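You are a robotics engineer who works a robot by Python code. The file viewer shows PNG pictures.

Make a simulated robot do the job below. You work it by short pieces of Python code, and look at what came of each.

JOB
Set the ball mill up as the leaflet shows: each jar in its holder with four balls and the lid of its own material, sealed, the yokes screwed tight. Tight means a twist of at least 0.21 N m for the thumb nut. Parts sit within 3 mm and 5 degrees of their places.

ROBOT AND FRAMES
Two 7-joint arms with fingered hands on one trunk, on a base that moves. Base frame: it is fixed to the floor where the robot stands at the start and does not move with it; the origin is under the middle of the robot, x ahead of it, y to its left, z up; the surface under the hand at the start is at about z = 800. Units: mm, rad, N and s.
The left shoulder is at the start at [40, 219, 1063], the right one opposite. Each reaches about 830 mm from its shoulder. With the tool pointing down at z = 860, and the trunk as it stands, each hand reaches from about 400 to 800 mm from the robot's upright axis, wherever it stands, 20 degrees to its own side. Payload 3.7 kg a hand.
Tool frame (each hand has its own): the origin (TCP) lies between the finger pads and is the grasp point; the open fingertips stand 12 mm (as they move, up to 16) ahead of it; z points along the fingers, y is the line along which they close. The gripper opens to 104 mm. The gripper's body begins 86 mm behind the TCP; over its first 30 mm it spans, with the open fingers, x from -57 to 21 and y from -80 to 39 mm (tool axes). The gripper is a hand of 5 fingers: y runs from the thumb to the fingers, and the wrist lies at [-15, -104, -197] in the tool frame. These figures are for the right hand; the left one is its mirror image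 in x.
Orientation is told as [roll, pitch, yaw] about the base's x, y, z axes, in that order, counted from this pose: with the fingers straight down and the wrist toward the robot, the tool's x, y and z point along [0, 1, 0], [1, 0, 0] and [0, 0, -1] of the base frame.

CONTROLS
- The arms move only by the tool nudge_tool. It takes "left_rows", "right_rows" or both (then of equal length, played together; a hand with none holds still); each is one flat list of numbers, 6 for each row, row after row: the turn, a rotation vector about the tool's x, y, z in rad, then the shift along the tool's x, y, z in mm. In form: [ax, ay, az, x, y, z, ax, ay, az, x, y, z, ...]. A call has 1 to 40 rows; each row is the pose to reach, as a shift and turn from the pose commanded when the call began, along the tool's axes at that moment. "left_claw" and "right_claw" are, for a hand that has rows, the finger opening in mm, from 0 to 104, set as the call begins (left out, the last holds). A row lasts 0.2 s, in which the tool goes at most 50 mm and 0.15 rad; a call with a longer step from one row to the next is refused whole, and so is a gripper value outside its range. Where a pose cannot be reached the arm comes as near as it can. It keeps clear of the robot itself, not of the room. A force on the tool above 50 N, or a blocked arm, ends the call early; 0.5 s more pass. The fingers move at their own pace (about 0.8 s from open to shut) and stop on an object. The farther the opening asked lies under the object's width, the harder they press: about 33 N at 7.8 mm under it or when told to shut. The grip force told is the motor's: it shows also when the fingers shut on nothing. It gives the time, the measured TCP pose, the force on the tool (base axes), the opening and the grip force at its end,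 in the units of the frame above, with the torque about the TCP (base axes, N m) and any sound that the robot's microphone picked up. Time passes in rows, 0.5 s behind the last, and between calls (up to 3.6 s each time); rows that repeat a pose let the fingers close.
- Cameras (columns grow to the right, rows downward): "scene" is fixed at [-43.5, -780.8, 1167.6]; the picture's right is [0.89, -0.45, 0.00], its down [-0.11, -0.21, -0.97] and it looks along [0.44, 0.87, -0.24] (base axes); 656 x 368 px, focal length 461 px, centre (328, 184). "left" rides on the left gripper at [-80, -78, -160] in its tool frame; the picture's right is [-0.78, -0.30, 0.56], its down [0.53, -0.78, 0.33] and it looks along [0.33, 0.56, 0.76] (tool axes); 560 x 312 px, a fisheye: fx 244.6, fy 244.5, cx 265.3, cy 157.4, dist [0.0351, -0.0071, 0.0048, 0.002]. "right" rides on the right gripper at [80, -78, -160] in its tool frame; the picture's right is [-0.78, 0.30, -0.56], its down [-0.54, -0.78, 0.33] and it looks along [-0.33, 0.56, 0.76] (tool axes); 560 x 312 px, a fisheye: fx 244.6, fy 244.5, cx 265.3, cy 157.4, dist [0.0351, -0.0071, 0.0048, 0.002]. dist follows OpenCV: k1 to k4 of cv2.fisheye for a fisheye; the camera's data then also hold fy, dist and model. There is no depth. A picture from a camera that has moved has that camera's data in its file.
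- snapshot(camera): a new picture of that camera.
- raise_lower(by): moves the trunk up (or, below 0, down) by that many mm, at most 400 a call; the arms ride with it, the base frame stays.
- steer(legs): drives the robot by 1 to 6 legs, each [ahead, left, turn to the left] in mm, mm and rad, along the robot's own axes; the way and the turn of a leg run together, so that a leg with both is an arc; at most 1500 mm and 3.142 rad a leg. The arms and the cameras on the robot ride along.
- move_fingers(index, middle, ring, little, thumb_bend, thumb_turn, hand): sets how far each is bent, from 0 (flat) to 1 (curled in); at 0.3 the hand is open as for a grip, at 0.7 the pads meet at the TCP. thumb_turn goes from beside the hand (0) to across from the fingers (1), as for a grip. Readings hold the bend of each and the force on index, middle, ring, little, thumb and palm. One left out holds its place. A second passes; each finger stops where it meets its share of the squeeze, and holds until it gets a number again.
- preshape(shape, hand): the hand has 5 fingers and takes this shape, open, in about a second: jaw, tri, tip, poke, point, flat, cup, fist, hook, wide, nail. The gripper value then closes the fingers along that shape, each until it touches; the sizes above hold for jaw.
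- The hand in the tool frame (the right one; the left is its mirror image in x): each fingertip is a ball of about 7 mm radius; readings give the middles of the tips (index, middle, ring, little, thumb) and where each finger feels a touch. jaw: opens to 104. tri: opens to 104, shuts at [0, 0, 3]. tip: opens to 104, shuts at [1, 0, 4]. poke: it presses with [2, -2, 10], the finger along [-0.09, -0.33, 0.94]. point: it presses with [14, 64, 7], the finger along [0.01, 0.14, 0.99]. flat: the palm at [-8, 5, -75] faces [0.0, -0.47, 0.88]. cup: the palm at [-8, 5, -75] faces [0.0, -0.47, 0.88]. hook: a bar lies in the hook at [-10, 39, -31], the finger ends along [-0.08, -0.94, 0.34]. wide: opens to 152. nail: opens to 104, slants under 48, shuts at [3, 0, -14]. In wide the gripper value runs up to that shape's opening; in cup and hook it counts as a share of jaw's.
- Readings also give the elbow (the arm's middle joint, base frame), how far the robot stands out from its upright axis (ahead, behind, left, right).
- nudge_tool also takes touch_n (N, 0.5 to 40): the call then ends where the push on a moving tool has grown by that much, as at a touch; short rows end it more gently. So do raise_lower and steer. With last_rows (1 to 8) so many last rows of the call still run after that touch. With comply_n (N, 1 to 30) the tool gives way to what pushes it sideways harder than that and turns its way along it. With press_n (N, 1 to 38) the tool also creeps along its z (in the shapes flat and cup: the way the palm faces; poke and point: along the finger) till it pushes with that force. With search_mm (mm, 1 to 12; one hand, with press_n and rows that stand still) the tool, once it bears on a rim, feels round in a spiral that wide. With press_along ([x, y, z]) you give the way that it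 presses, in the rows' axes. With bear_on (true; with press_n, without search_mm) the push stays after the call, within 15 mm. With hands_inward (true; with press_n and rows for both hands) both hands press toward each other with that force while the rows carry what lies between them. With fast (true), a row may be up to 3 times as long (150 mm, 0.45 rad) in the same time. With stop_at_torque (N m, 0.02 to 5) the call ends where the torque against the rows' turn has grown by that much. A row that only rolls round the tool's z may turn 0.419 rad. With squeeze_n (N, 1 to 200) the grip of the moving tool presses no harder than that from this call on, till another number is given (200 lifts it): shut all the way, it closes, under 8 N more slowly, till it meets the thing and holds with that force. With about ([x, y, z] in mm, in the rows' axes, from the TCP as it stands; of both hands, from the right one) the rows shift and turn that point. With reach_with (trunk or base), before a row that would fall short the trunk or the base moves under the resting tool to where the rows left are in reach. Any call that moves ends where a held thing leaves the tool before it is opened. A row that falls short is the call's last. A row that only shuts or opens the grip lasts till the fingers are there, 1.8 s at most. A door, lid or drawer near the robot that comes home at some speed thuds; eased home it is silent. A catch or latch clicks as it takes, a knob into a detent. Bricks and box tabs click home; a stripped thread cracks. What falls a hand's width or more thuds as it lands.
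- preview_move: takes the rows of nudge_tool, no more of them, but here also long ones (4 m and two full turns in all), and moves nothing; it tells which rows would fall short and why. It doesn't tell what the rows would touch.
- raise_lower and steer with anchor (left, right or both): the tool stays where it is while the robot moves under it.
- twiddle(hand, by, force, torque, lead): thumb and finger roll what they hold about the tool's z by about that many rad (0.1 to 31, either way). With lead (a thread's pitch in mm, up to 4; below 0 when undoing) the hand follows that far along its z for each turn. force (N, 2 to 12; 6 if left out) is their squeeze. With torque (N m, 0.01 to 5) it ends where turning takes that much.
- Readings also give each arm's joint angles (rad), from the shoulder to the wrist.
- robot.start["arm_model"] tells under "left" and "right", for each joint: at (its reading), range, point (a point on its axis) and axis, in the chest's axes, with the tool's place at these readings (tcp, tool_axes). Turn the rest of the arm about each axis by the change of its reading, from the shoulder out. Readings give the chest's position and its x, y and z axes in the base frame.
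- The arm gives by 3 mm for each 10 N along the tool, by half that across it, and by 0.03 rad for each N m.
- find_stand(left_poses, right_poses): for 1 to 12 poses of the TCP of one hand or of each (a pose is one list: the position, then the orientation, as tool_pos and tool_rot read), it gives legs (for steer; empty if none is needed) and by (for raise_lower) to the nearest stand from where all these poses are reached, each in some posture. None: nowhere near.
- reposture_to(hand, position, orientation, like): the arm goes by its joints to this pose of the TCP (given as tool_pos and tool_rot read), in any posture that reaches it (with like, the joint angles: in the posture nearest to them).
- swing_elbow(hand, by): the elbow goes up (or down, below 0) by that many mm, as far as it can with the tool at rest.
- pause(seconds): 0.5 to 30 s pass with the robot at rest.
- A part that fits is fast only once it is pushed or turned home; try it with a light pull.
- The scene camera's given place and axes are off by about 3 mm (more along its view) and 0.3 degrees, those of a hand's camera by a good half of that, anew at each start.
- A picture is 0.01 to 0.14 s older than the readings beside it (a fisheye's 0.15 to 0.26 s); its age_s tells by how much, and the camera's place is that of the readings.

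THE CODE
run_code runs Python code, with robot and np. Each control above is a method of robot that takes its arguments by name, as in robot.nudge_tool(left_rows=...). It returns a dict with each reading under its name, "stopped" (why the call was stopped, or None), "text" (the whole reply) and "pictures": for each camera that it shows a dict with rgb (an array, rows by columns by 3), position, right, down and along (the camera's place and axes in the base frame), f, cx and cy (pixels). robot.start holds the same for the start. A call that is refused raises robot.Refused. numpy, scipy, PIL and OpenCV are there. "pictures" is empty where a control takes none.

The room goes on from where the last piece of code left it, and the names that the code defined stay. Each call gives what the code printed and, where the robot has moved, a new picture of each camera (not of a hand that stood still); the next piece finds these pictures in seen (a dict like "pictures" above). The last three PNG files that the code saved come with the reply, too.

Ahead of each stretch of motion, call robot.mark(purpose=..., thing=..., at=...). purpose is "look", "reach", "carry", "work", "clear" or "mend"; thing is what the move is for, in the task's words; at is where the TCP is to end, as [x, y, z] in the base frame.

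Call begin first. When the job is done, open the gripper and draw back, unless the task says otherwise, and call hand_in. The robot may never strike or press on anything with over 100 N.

Request:
begin()

```text
The code runs in /workdir/runs/start0.
time_s: 0.0
left_tool_pos: [416.1, 260.3, 1200.8]
left_tool_rot: [0.0, 0.002, -0.005]
left_wrist_force: [-0.1, -1.3, 0.2]
left_torque: [-0.03, 0.01, 0.02]
left_width: 103.5
left_gripper_force: 0.2
left_shape: jaw
left_bend: [0.3, 0.3, 0.3, 0.3, 0.3, 0.97]
left_finger forces: [0.1, 0.0, 0.0, 0.0, 0.0, 0.1]
left_fingertips: [[-5.8, 58.4, 2.7], [10.5, 60.3, 3.9], [27.0, 60.5, -0.3], [43.2, 57.2, -19.5], [0.6, -59.1, 2.3]]
left_joint angles: [-0.098, 2.395, 0.716, 1.686, 2.131, -1.323, 0.607]
left_elbow: [78.4, 424.7, 1300.5]
right_tool_pos: [416.7, -88.9, 1127.6]
right_tool_rot: [0.001, 0.0, 0.001]
right_wrist_force: [-0.2, -0.2, 0.5]
right_torque: [0.0, 0.02, 0.0]
right_width: 103.4
right_gripper_force: 0.1
right_shape: jaw
right_bend: [0.3, 0.3, 0.3, 0.3, 0.3, 0.97]
right_finger forces: [0.0, 0.0, 0.1, 0.0, 0.0, 0.1]
right_fingertips: [[6.0, 57.9, 2.3], [-11.4, 59.1, 4.3], [-28.7, 58.4, -0.3], [-42.6, 56.7, -19.5], [1.1, -58.5, 2.1]]
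right_joint angles: [1.922, 0.494, -1.042, 1.871, -1.723, 2.007, -1.868]
right_elbow: [306.7, -356.5, 1172.3]
trunk travel left (down, up): [-300.0, 171.0]
robot x, y, heading: [2.3, 0.5, 0.003]
stands out: [493.0, 399.0, 506.0, 426.0]
chest position: [1.0, 0.1, 1062.7]
chest axes: [[1.0, 0.0, -0.001], [0.0, 1.0, -0.0007], [0.001, 0.0007, 1.0]]
at 0 s; pictures: scene, right, left
```

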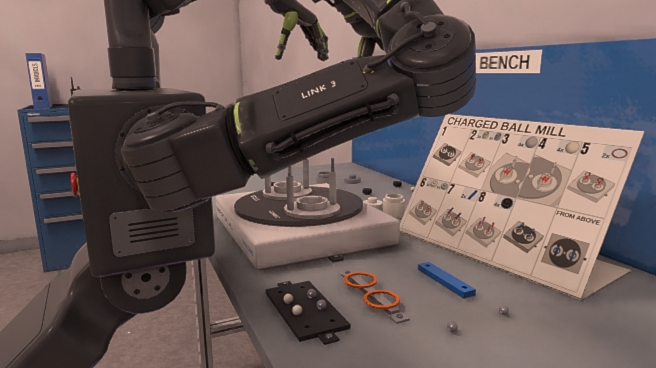

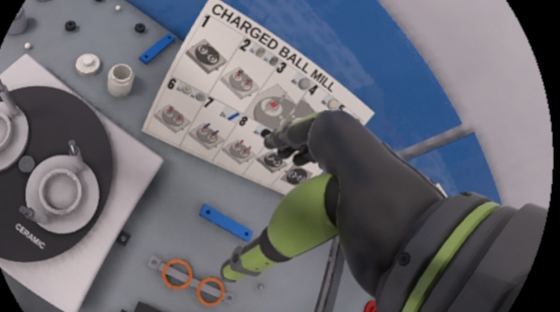

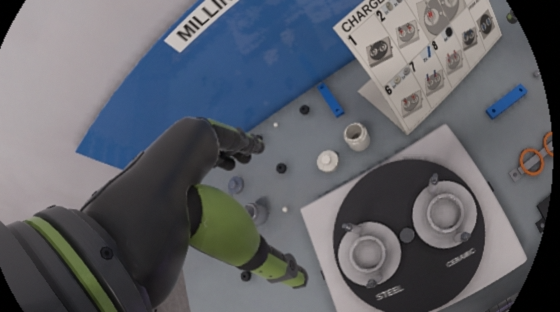

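```python
from PIL import Image
import cv2, os
print(os.getcwd())
st=robot.start
print(st.keys())
for k,v in st['pictures'].items():
    print(k,{a:(b if a!='rgb' else b.shape) for a,b in v.items()})
print(st['arm_model'])
def up(p,box,s,name):
    im=Image.fromarray(p['rgb'] if isinstance(p,dict) else p).crop(box)
    im=im.resize((int(im.width*s),int(im.height*s)),Image.BICUBIC); im.save(name); return im
P0=st['pictures']
up(P0['scene'],(400,100,656,310),5,'a.png')
up(P0['right'],(130,0,390,200),5,'b.png')
up(P0['left'],(200,60,560,312),4,'c.png')
```

```text
/workdir/runs/start0
dict_keys(['stopped', 'text', 'time_s', 'left_tool_pos', 'left_tool_rot', 'left_wrist_force', 'left_torque', 'left_width', 'left_gripper_force', 'left_shape', 'left_bend', 'left_finger forces', 'left_fingertips', 'left_joint angles', 'left_elbow', 'right_tool_pos', 'right_tool_rot', 'right_wrist_force', 'right_torque', 'right_width', 'right_gripper_force', 'right_shape', 'right_bend', 'right_finger forces', 'right_fingertips', 'right_joint angles', 'right_elbow', 'trunk travel left (down, up)', 'robot x, y, heading', 'stands out', 'chest position', 'chest axes', 'pictures', 'arm_model'])
scene {'position': array([ -43.5, -780.8, 1167.6]), 'right': array([ 0.8924, -0.4513,  0.    ]), 'down': array([-0.1066, -0.2108, -0.9717]), 'along': array([ 0.4385,  0.8671, -0.2363]), 'f': 461.4, 'cx': 328.0, 'cy': 184.0, 'age_s': 0.043, 'rgb': (368, 656, 3)}
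right {'position': array([ 337.9,   -9.7, 1287.3]), 'right': array([ 0.2964, -0.7758,  0.5571]), 'down': array([-0.7766, -0.5353, -0.3323]), 'along': array([ 0.556 , -0.3341, -0.7611]), 'f': 244.6, 'cx': 265.3, 'cy': 157.4, 'fy': 244.5, 'dist': array([ 0.0351, -0.0071,  0.0048,  0.002 ]), 'model': 'fisheye', 'age_s': 0.161, 'rgb': (312, 560, 3)}
left {'position': array([ 340.2,  180.6, 1363.1]), 'right': array([-0.2981, -0.7756, -0.5565]), 'down': array([-0.7756,  0.5366, -0.3323]), 'along': array([ 0.5563,  0.3326, -0.7615]), 'f': 244.6, 'cx': 265.3, 'cy': 157.4, 'fy': 244.5, 'dist': array([ 0.0351, -0.0071,  0.0048,  0.002 ]), 'model': 'fisheye', 'age_s': 0.184, 'rgb': (312, 560, 3)}
{'left': {'at': [-0.09791, 2.39424, 0.71489, 1.68599, 2.13157, -1.32348, 0.60668], 'range': [[-1.15192, 2.96706], [-0.40143, 2.56563], [-2.56563, 2.56563], [0.03491, 2.51327], [-2.86234, 2.86234], [-2.00713, 2.00713], [-3.00197, 3.00197]], 'point': [[39.0, 149.9, 0.7], [39.0, 218.4, 0.8], [45.8, 283.0, 70.3], [77.4, 424.2, 239.9], [153.9, 384.5, 281.8], [309.4, 273.9, 338.3], [342.6, 273.8, 294.4]], 'axis': [[0.0, -1.0, -0.0007], [0.9953, 0.0001, -0.0968], [-0.071, -0.6792, -0.7305], [0.6027, 0.5543, -0.574], [-0.7813, 0.5559, -0.2836], [-0.4577, -0.8194, -0.3452], [-0.6027, 0.0005, 0.798]], 'slides': [False, False, False, False, False, False, False], 'tcp': [414.1, 258.9, 141.1], 'tool_axes': [[0.0033, 1.0, 0.0019], [1.0, -0.0033, 0.0011], [0.0011, 0.0019, -1.0]]}, 'right': {'at': [1.92108, 0.49375, -1.04249, 1.87082, -1.72334, 2.00695, -1.86803], 'range': [[-1.15192, 2.96706], [-0.40143, 2.56563], [-2.56563, 2.56563], [0.03491, 2.51327], [-2.86234, 2.86234], [-2.00713, 2.00713], [-3.00197, 3.00197]], 'point': [[39.0, -151.3, 0.5], [39.0, -219.9, 0.5], [117.7, -265.0, 29.3], [305.5, -355.1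, 108.8], [318.5, -278.5, 164.8], [310.0, -106.0, 263.9], [343.1, -106.0, 220.0]], 'axis': [[0.0, -1.0, -0.0007], [0.344, 0.0006, -0.939], [0.8268, -0.4742, 0.3026], [-0.5215, -0.4444, 0.7284], [-0.0428, 0.8662, 0.4978], [-0.763, 0.2933, -0.576], [0.6026, 0.0007, -0.798]], 'slides': [False, False, False, False, False, False, False], 'tcp': [414.6, -90.9, 66.8], 'tool_axes': [[-0.0001, 1.0, 0.0008], [1.0, 0.0001, 0.001], [0.001, 0.0008, -1.0]]}}
at 0 s; pictures: a.png, b.png, c.png
```

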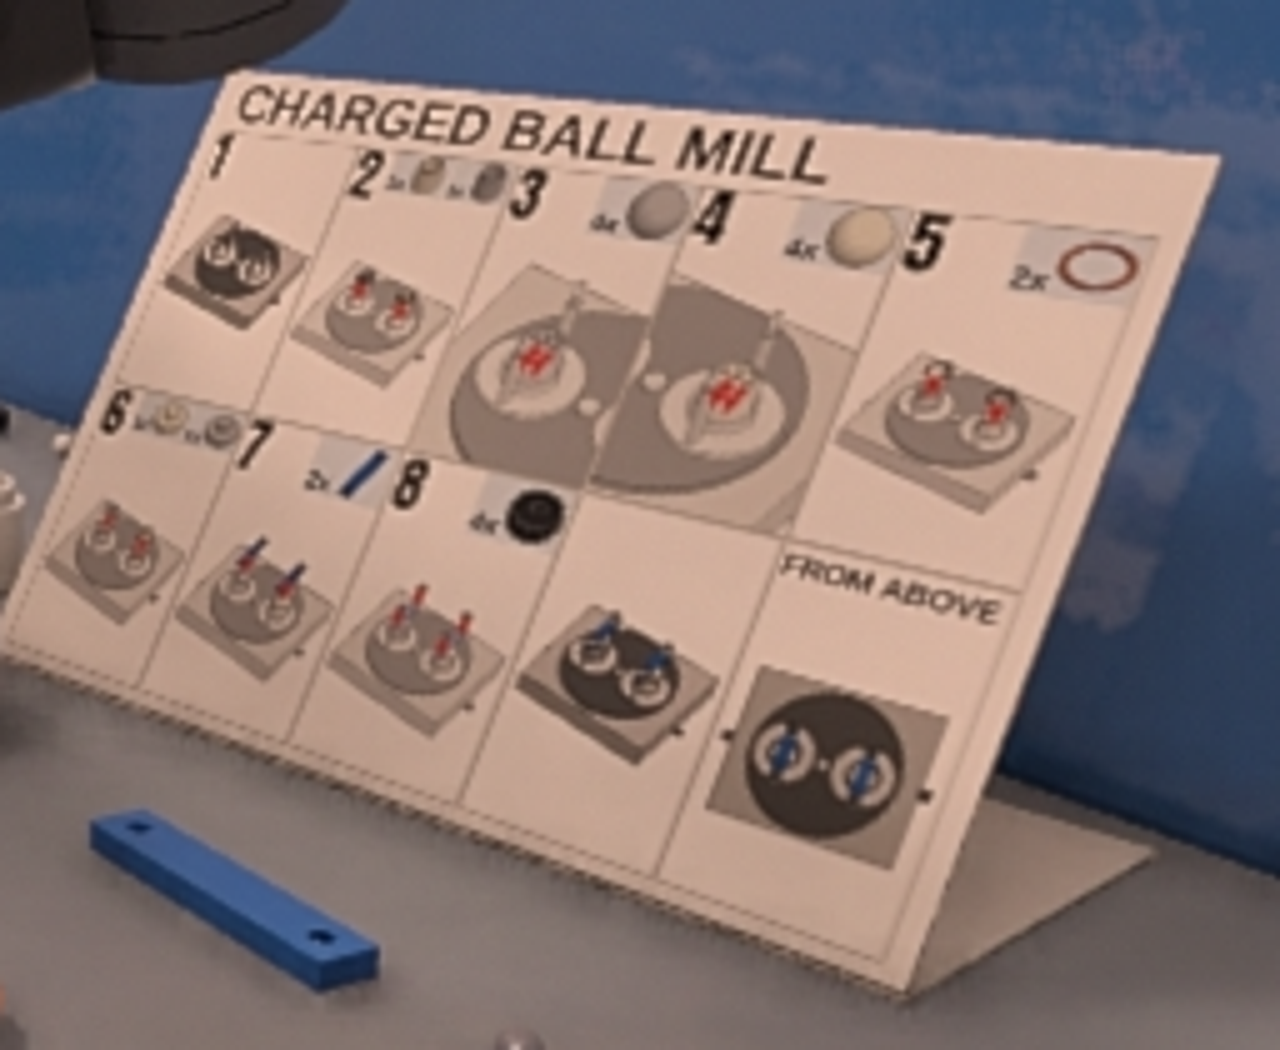

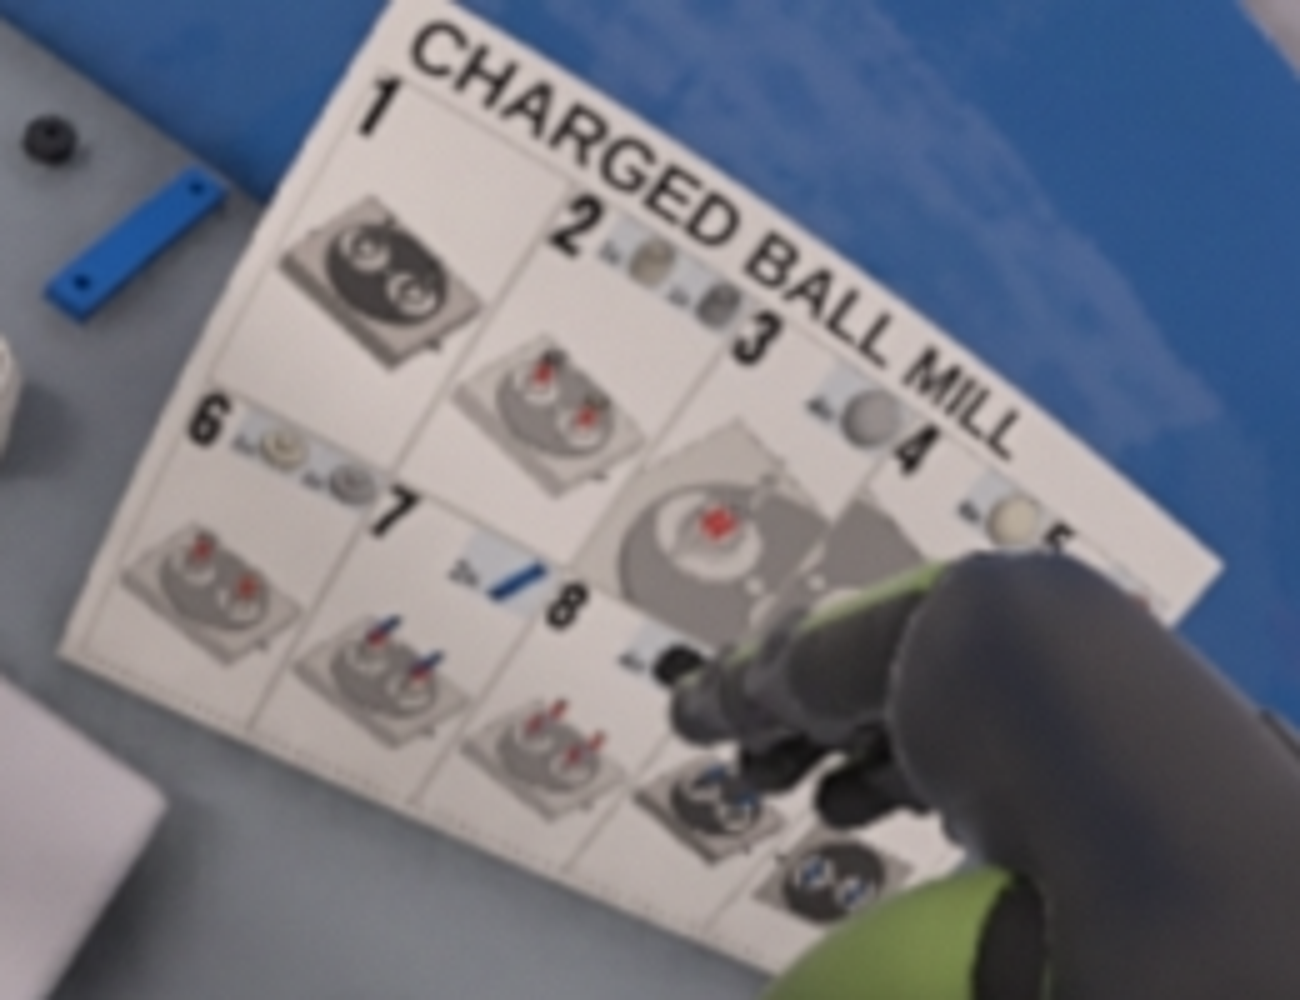

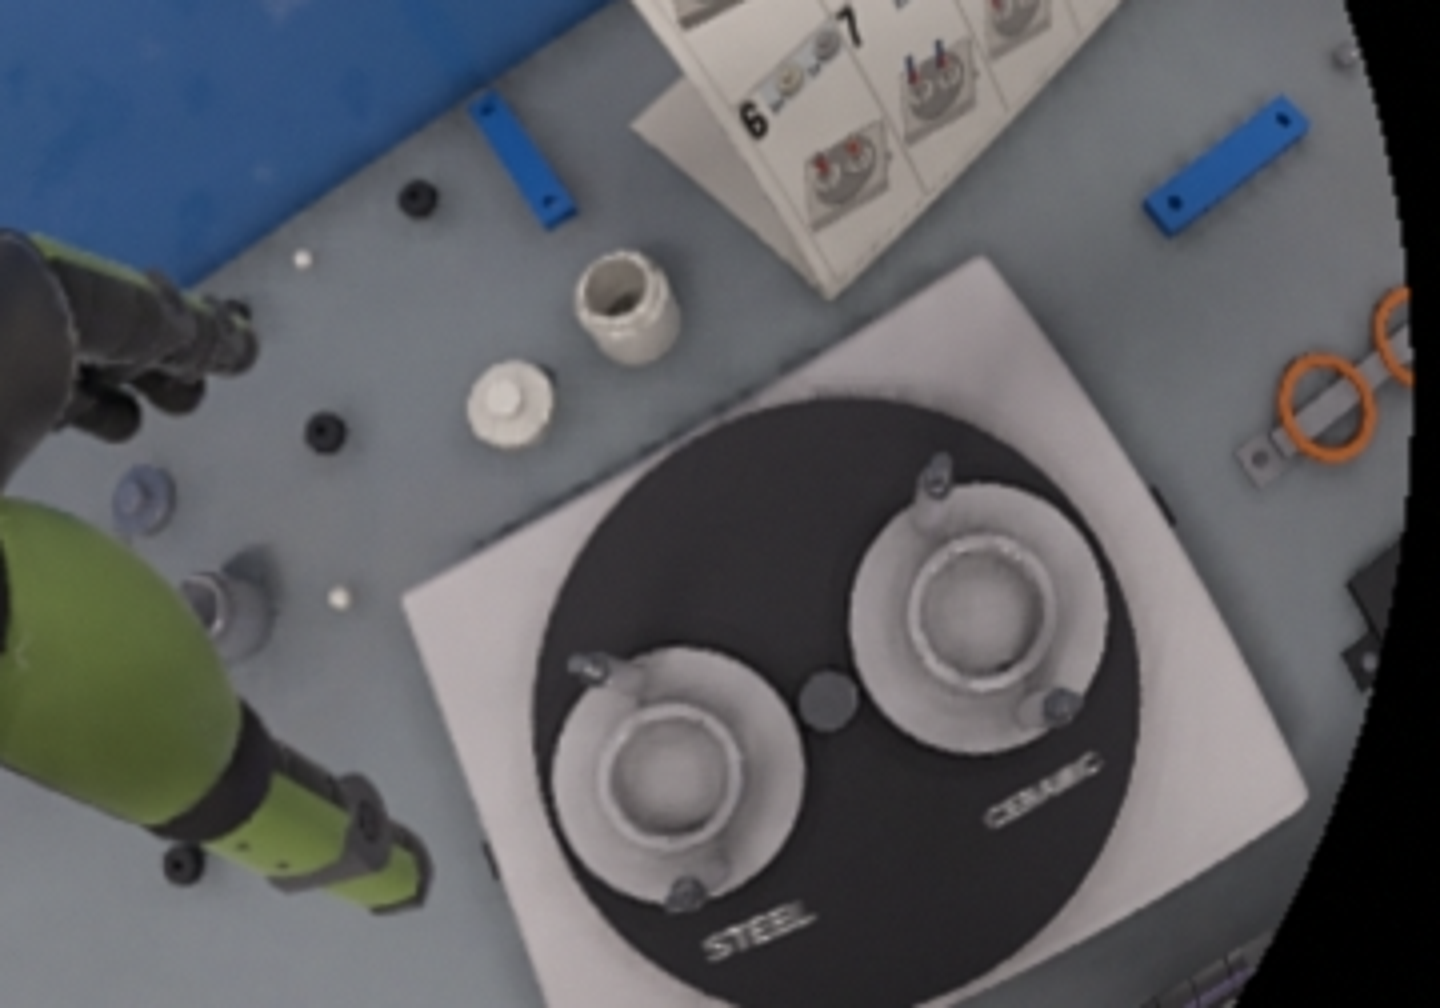

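```python
from scipy.spatial.transform import Rotation as Rot
from scipy.optimize import least_squares
def camR(p): 
    R=np.array([p['right'],p['down'],p['along']],float)
    return R
def proj(p,X):
    X=np.asarray(X,float); sh=X.shape[:-1]
    c=(X.reshape(-1,3)-p['position'])@camR(p).T
    if p.get('model')=='fisheye':
        r=np.hypot(c[:,0],c[:,1])+1e-9; th=np.arctan2(r,c[:,2]); k=p['dist']
        td=th*(1+k[0]*th**2+k[1]*th**4+k[2]*th**6+k[3]*th**8)
        u=p['f']*td*c[:,0]/r+p['cx']; v=p['fy']*td*c[:,1]/r+p['cy']
    else:
        u=p['f']*c[:,0]/c[:,2]+p['cx']; v=p['f']*c[:,1]/c[:,2]+p['cy']
    return np.stack([u,v],-1).reshape(sh+(2,))
def ray(p,uv):
    u,v=uv
    if p.get('model')=='fisheye':
        x=(u-p['cx'])/p['f']; y=(v-p['cy'])/p['fy']; td=np.hypot(x,y)+1e-12; th=td; k=p['dist']
        for _ in range(20): th=td/(1+k[0]*th**2+k[1]*th**4+k[2]*th**6+k[3]*th**8)
        c=np.array([np.sin(th)*x/td,np.sin(th)*y/td,np.cos(th)])
    else:
        c=np.array([(u-p['cx'])/p['f'],(v-p['cy'])/p['f'],1]); c/=np.linalg.norm(c)
    d=np.linalg.solve(camR(p),c); return d/np.linalg.norm(d)
def onz(p,uv,z):
    d=ray(p,uv); return p['position']+d*(z-p['position'][2])/d[2]
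def tri(obs):
    A=np.zeros((3,3));b=np.zeros(3)
    for p,uv in obs:
        d=ray(p,uv);M=np.eye(3)-np.outer(d,d);A+=M;b+=M@p['position']
    X=np.linalg.solve(A,b)
    return X,[np.round(proj(p,X)-np.array(uv),1) for p,uv in obs]
from PIL import ImageDraw
def ortho(p,z,xr,yr,s,name=None,grid=50,gain=1.0):
    # up = +x, left=+y
    xs=np.arange(xr[1],xr[0],-1/s); ys=np.arange(yr[1],yr[0],-1/s)
    Y,X=np.meshgrid(ys,xs)
    uv=proj(p,np.stack([X,Y,np.full_like(X,z)],-1)).astype(np.float32)
    im=cv2.remap(p['rgb'],uv[...,0],uv[...,1],cv2.INTER_CUBIC)
    im=np.clip(im*gain,0,255).astype(np.uint8)
    im=Image.fromarray(im)
    if grid:
        d=ImageDraw.Draw(im,'RGBA')
        for x in range(int(np.ceil(xr[0]/grid))*grid,int(xr[1])+1,grid):
            v=(xr[1]-x)*s; d.line([(0,v),(im.width,v)],fill=(255,255,0,70)); d.text((2,v+1),str(x),fill=(255,255,0,255))
        for y in range(int(np.ceil(yr[0]/grid))*grid,int(yr[1])+1,grid):
            u=(yr[1]-y)*s; d.line([(u,0),(u,im.height)],fill=(255,255,0,70)); d.text((u+2,1),str(y),fill=(255,255,0,255))
    if name: im.save(name)
    return im
def zoom(p,box,s,name=None,pts=None,grid=10,gain=1.0):
    # pixel-centre coordinates
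    us=np.arange(box[0],box[2],1/s); vs=np.arange(box[1],box[3],1/s)
    U,V=np.meshgrid(us,vs)
    im=cv2.remap(p['rgb'],U.astype(np.float32),V.astype(np.float32),cv2.INTER_CUBIC)
    im=Image.fromarray(np.clip(im*gain,0,255).astype(np.uint8))
    d=ImageDraw.Draw(im,'RGBA')
    if grid:
        for u in range(int(np.ceil(box[0]/grid))*grid,int(box[2]),grid):
            x=(u-box[0])*s; d.line([(x,0),(x,8)],fill=(255,255,0,255)); d.text((x+2,8),str(u),fill=(255,255,0,255))
        for v in range(int(np.ceil(box[1]/grid))*grid,int(box[3]),grid):
            y=(v-box[1])*s; d.line([(0,y),(8,y)],fill=(255,255,0,255)); d.text((10,y-4),str(v),fill=(255,255,0,255))
    if pts is not None:
        for q in proj(p,np.array(pts)).reshape(-1,2):
            x=(q[0]-box[0])*s;y=(q[1]-box[1])*s
            d.ellipse([x-1.2,y-1.2,x+1.2,y+1.2],fill=(255,0,0,255))
    if name: im.save(name)
    return im
ortho(P0['left'],800,(200,900),(-500,600),1.3,'a.png')
ortho(P0['right'],800,(200,900),(-500,600),1.3,'b.png')
zoom(P0['scene'],(200,150,530,360),4.5,'c.png')
```

```text
at 0 s; pictures: a.png, b.png, c.png
```

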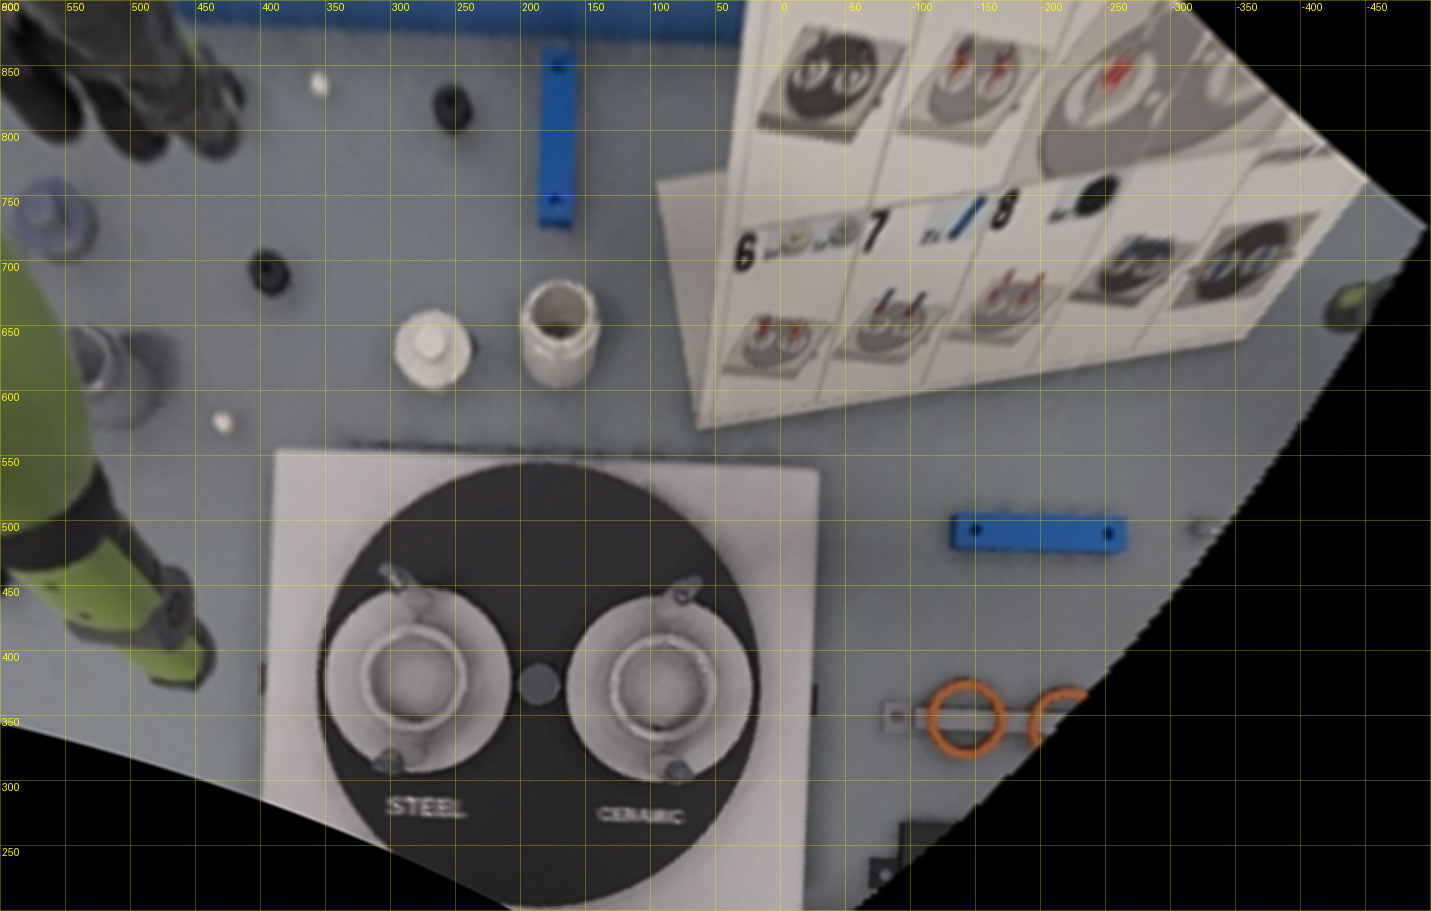

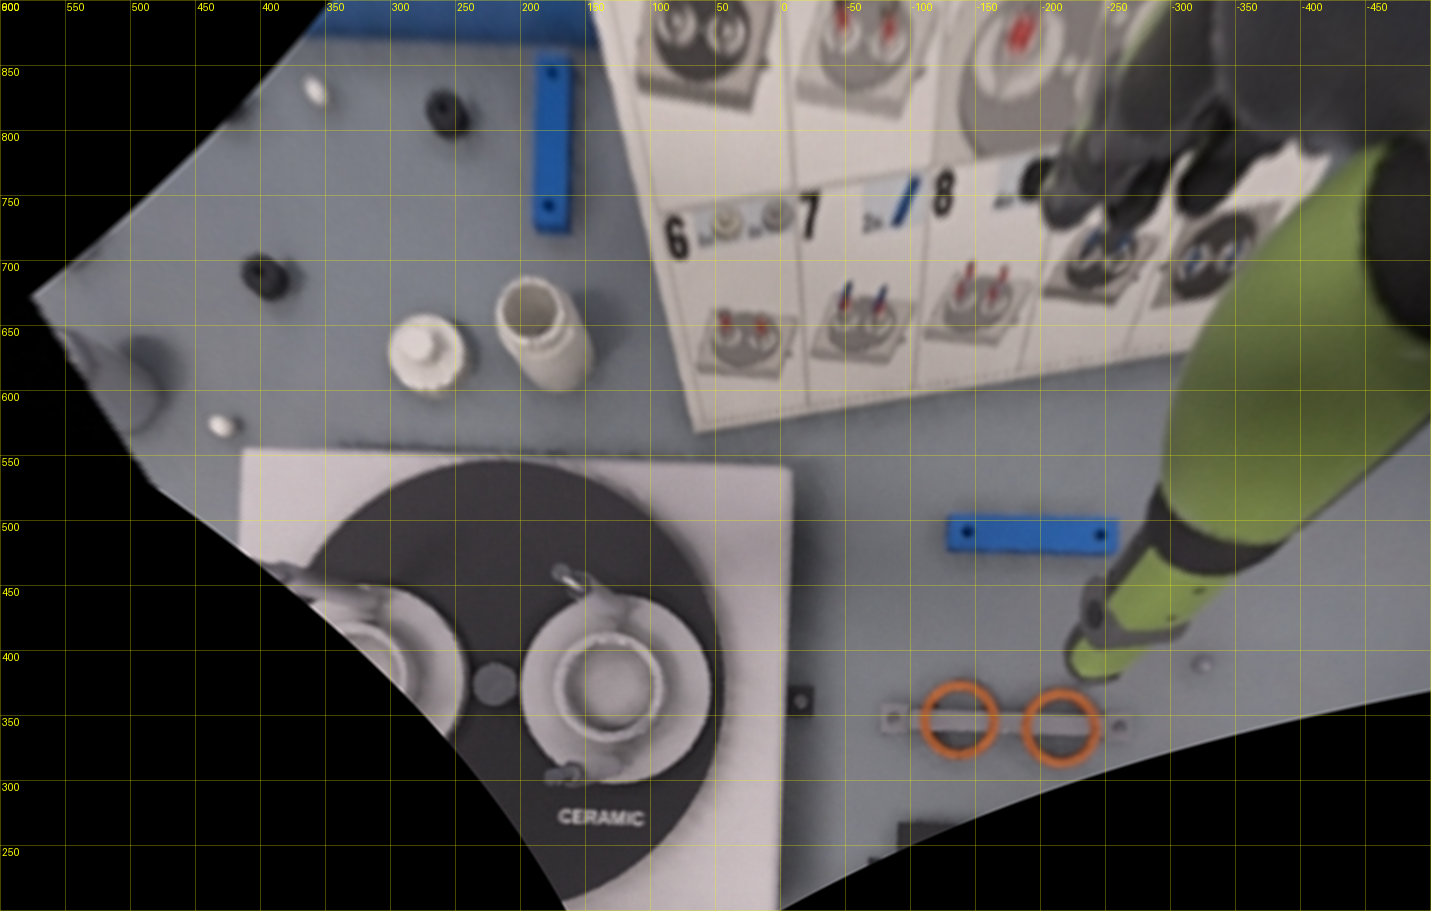

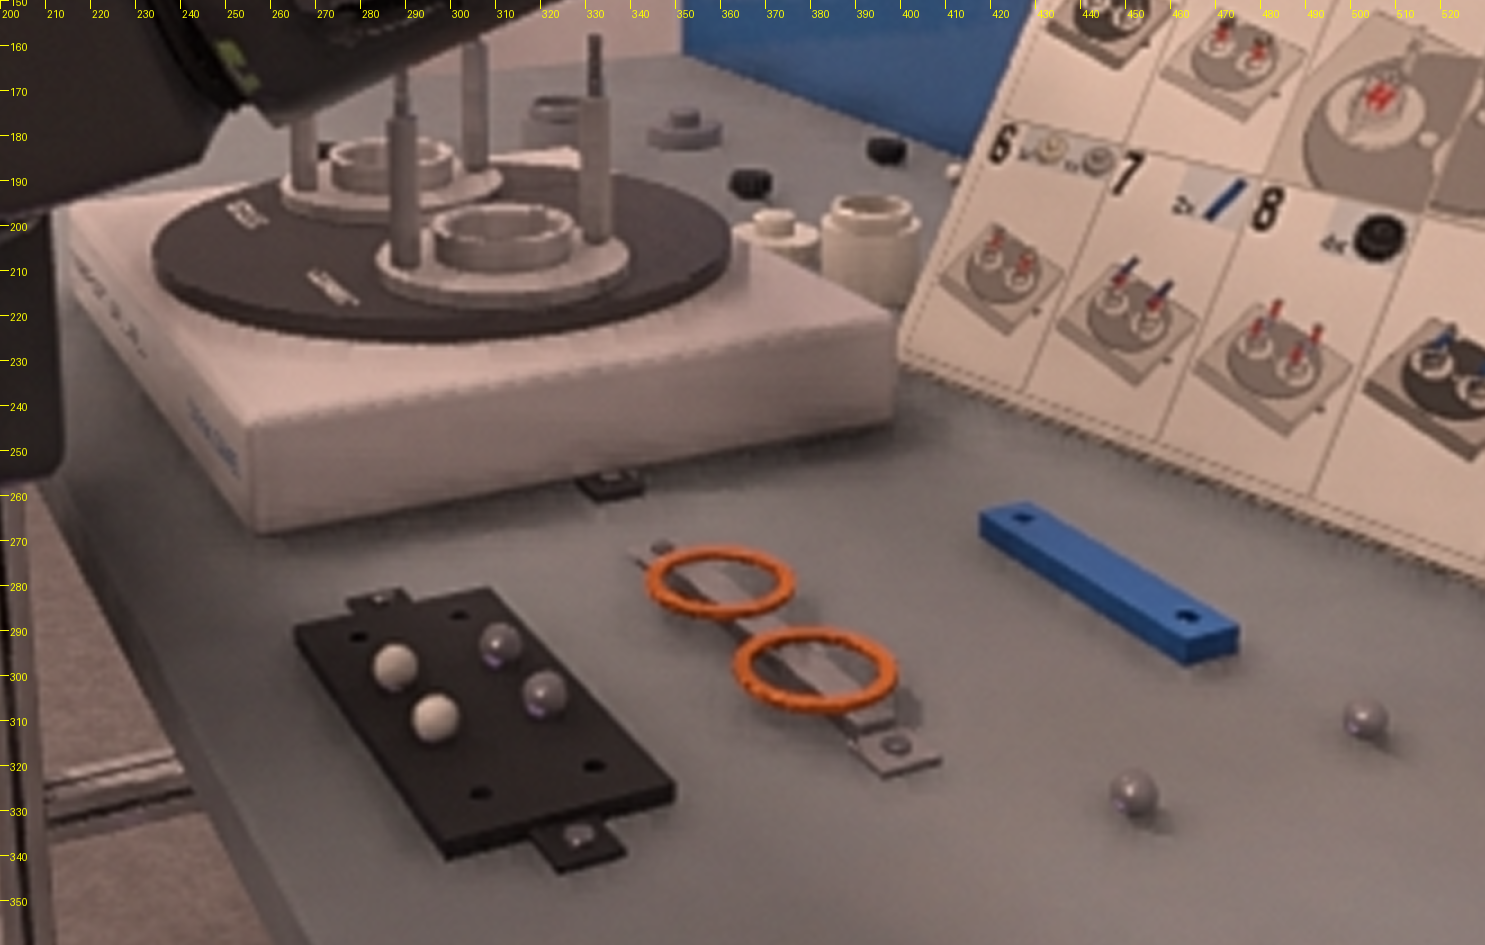

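```python
zoom(P0['scene'],(255,150,415,230),9,'a.png',gain=1.4)
zoom(P0['left'],(325,155,490,305),8,'b.png',gain=1.4)
zoom(P0['right'],(0,50,170,260),6,'c.png',gain=1.3)
```

```text
at 0 s; pictures: a.png, b.png, c.png
```

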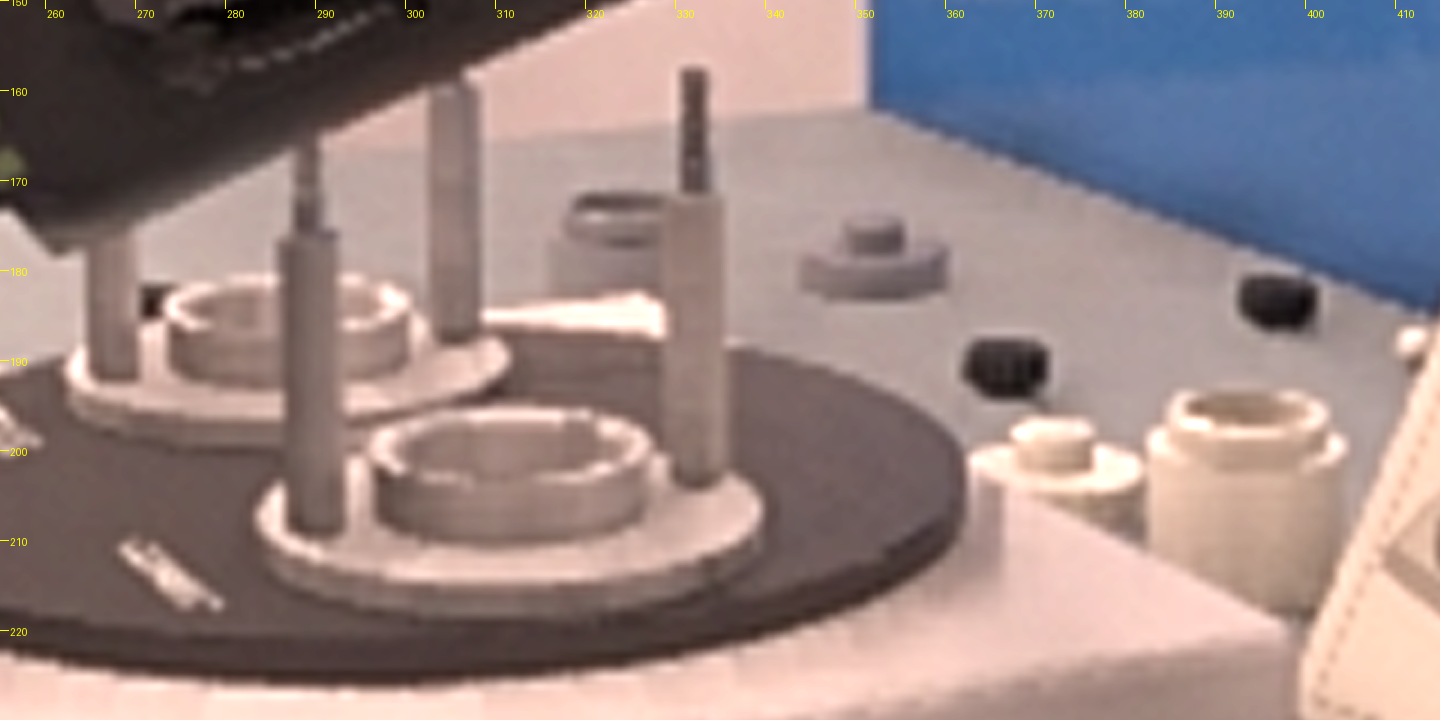

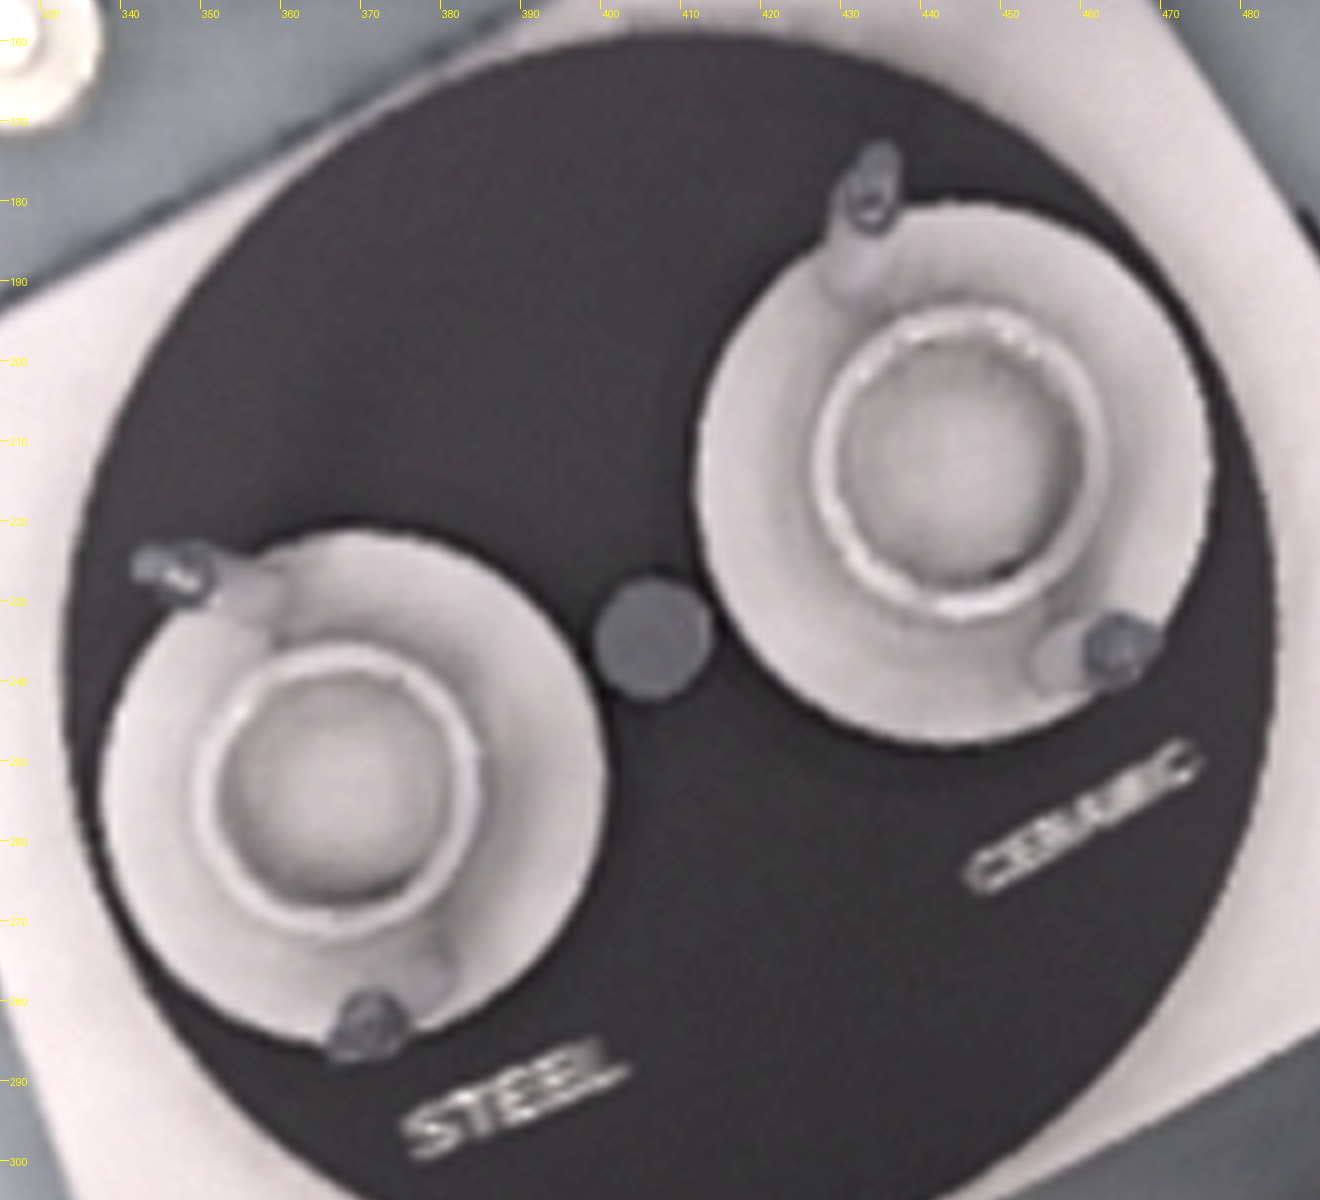

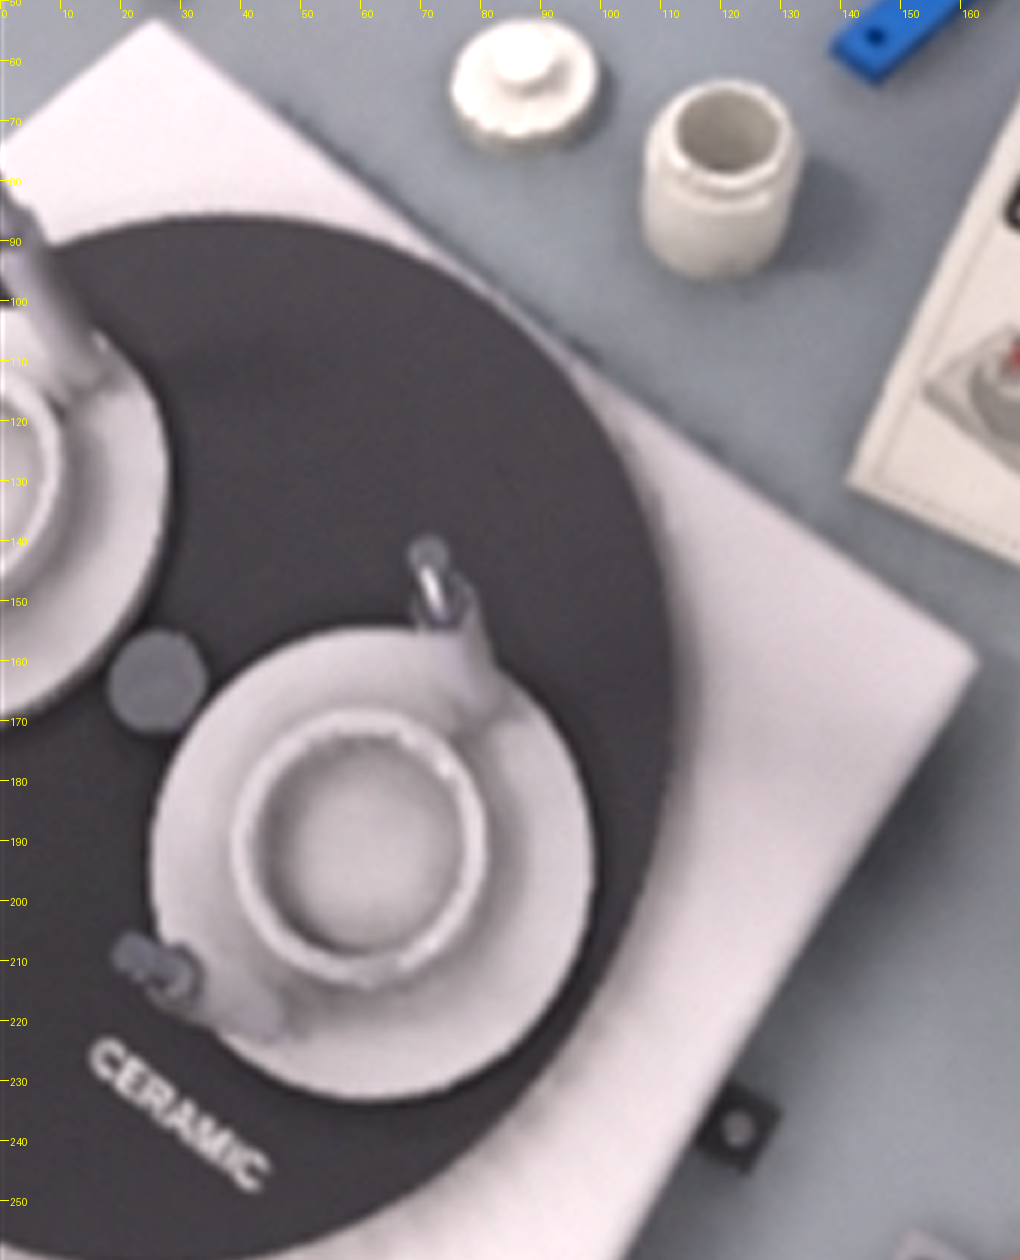

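```python
S0,L0,R0=P0['scene'],P0['left'],P0['right']
S0['cx']=327.5;S0['cy']=183.5
def T(name,*o):
    X,r=tri(o); print(name,np.round(X,1),r); return X
T('cer far stud',(S0,(332.1,157.7)),(L0,(435,175)),(R0,(71.4,142.3)))
T('cer near stud',(L0,(467.5,236)),(R0,(21.8,208.5)))
T('cer far sh',(S0,(332.2,171.7)),(L0,(433.5,180)),(R0,(73.3,150.5)))
T('cer near sh',(S0,(289.3,176)),(L0,(464.2,236.2)),(R0,(28.3,212.3)))
T('cer rim',(S0,(311.8,199.5)),(L0,(445,212.6)),(R0,(59.8,191.3)))
T('st rim',(S0,(287.2,184)),(L0,(367.2,253.6)))
T('hub',(L0,(406.6,234.8)),(R0,(26.2,163.5)))
zoom(L0,(215,75,385,225),8,'a.png',gain=1.4)
zoom(R0,(15,0,185,105),8,'b.png',gain=1.3)
zoom(R0,(110,195,290,312),8,'c.png',gain=1.3)
```

```text
cer far stud [415.  102.5 983.5] [array([0.2, 0.1]), array([0.5, 0.3]), array([-0.2, -0.7])]
cer near stud [315.4 107.7 979.8] [array([-0.2, -0.3]), array([-0.2,  0.4])]
cer far sh [415.5 103.5 952.4] [array([ 0.1, -0.1]), array([0.2, 0.6]), array([ 0.5, -0.4])]
cer near sh [315.2 107.6 952.2] [array([ 0.1, -0.1]), array([-0.2,  0.4]), array([0.4, 0.2])]
cer rim [365.4 104.8 894. ] [array([-0.2,  0.2]), array([0.6, 0. ]), array([-0.1, -0.9])]
st rim [372.2 264.5 894. ] [array([-0.,  0.]), array([-0., -0.])]
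hub [369.  185.2 872.6] [array([0.1, 0.2]), array([ 0.1, -0.2])]
at 0 s; pictures: a.png, b.png, c.png
```

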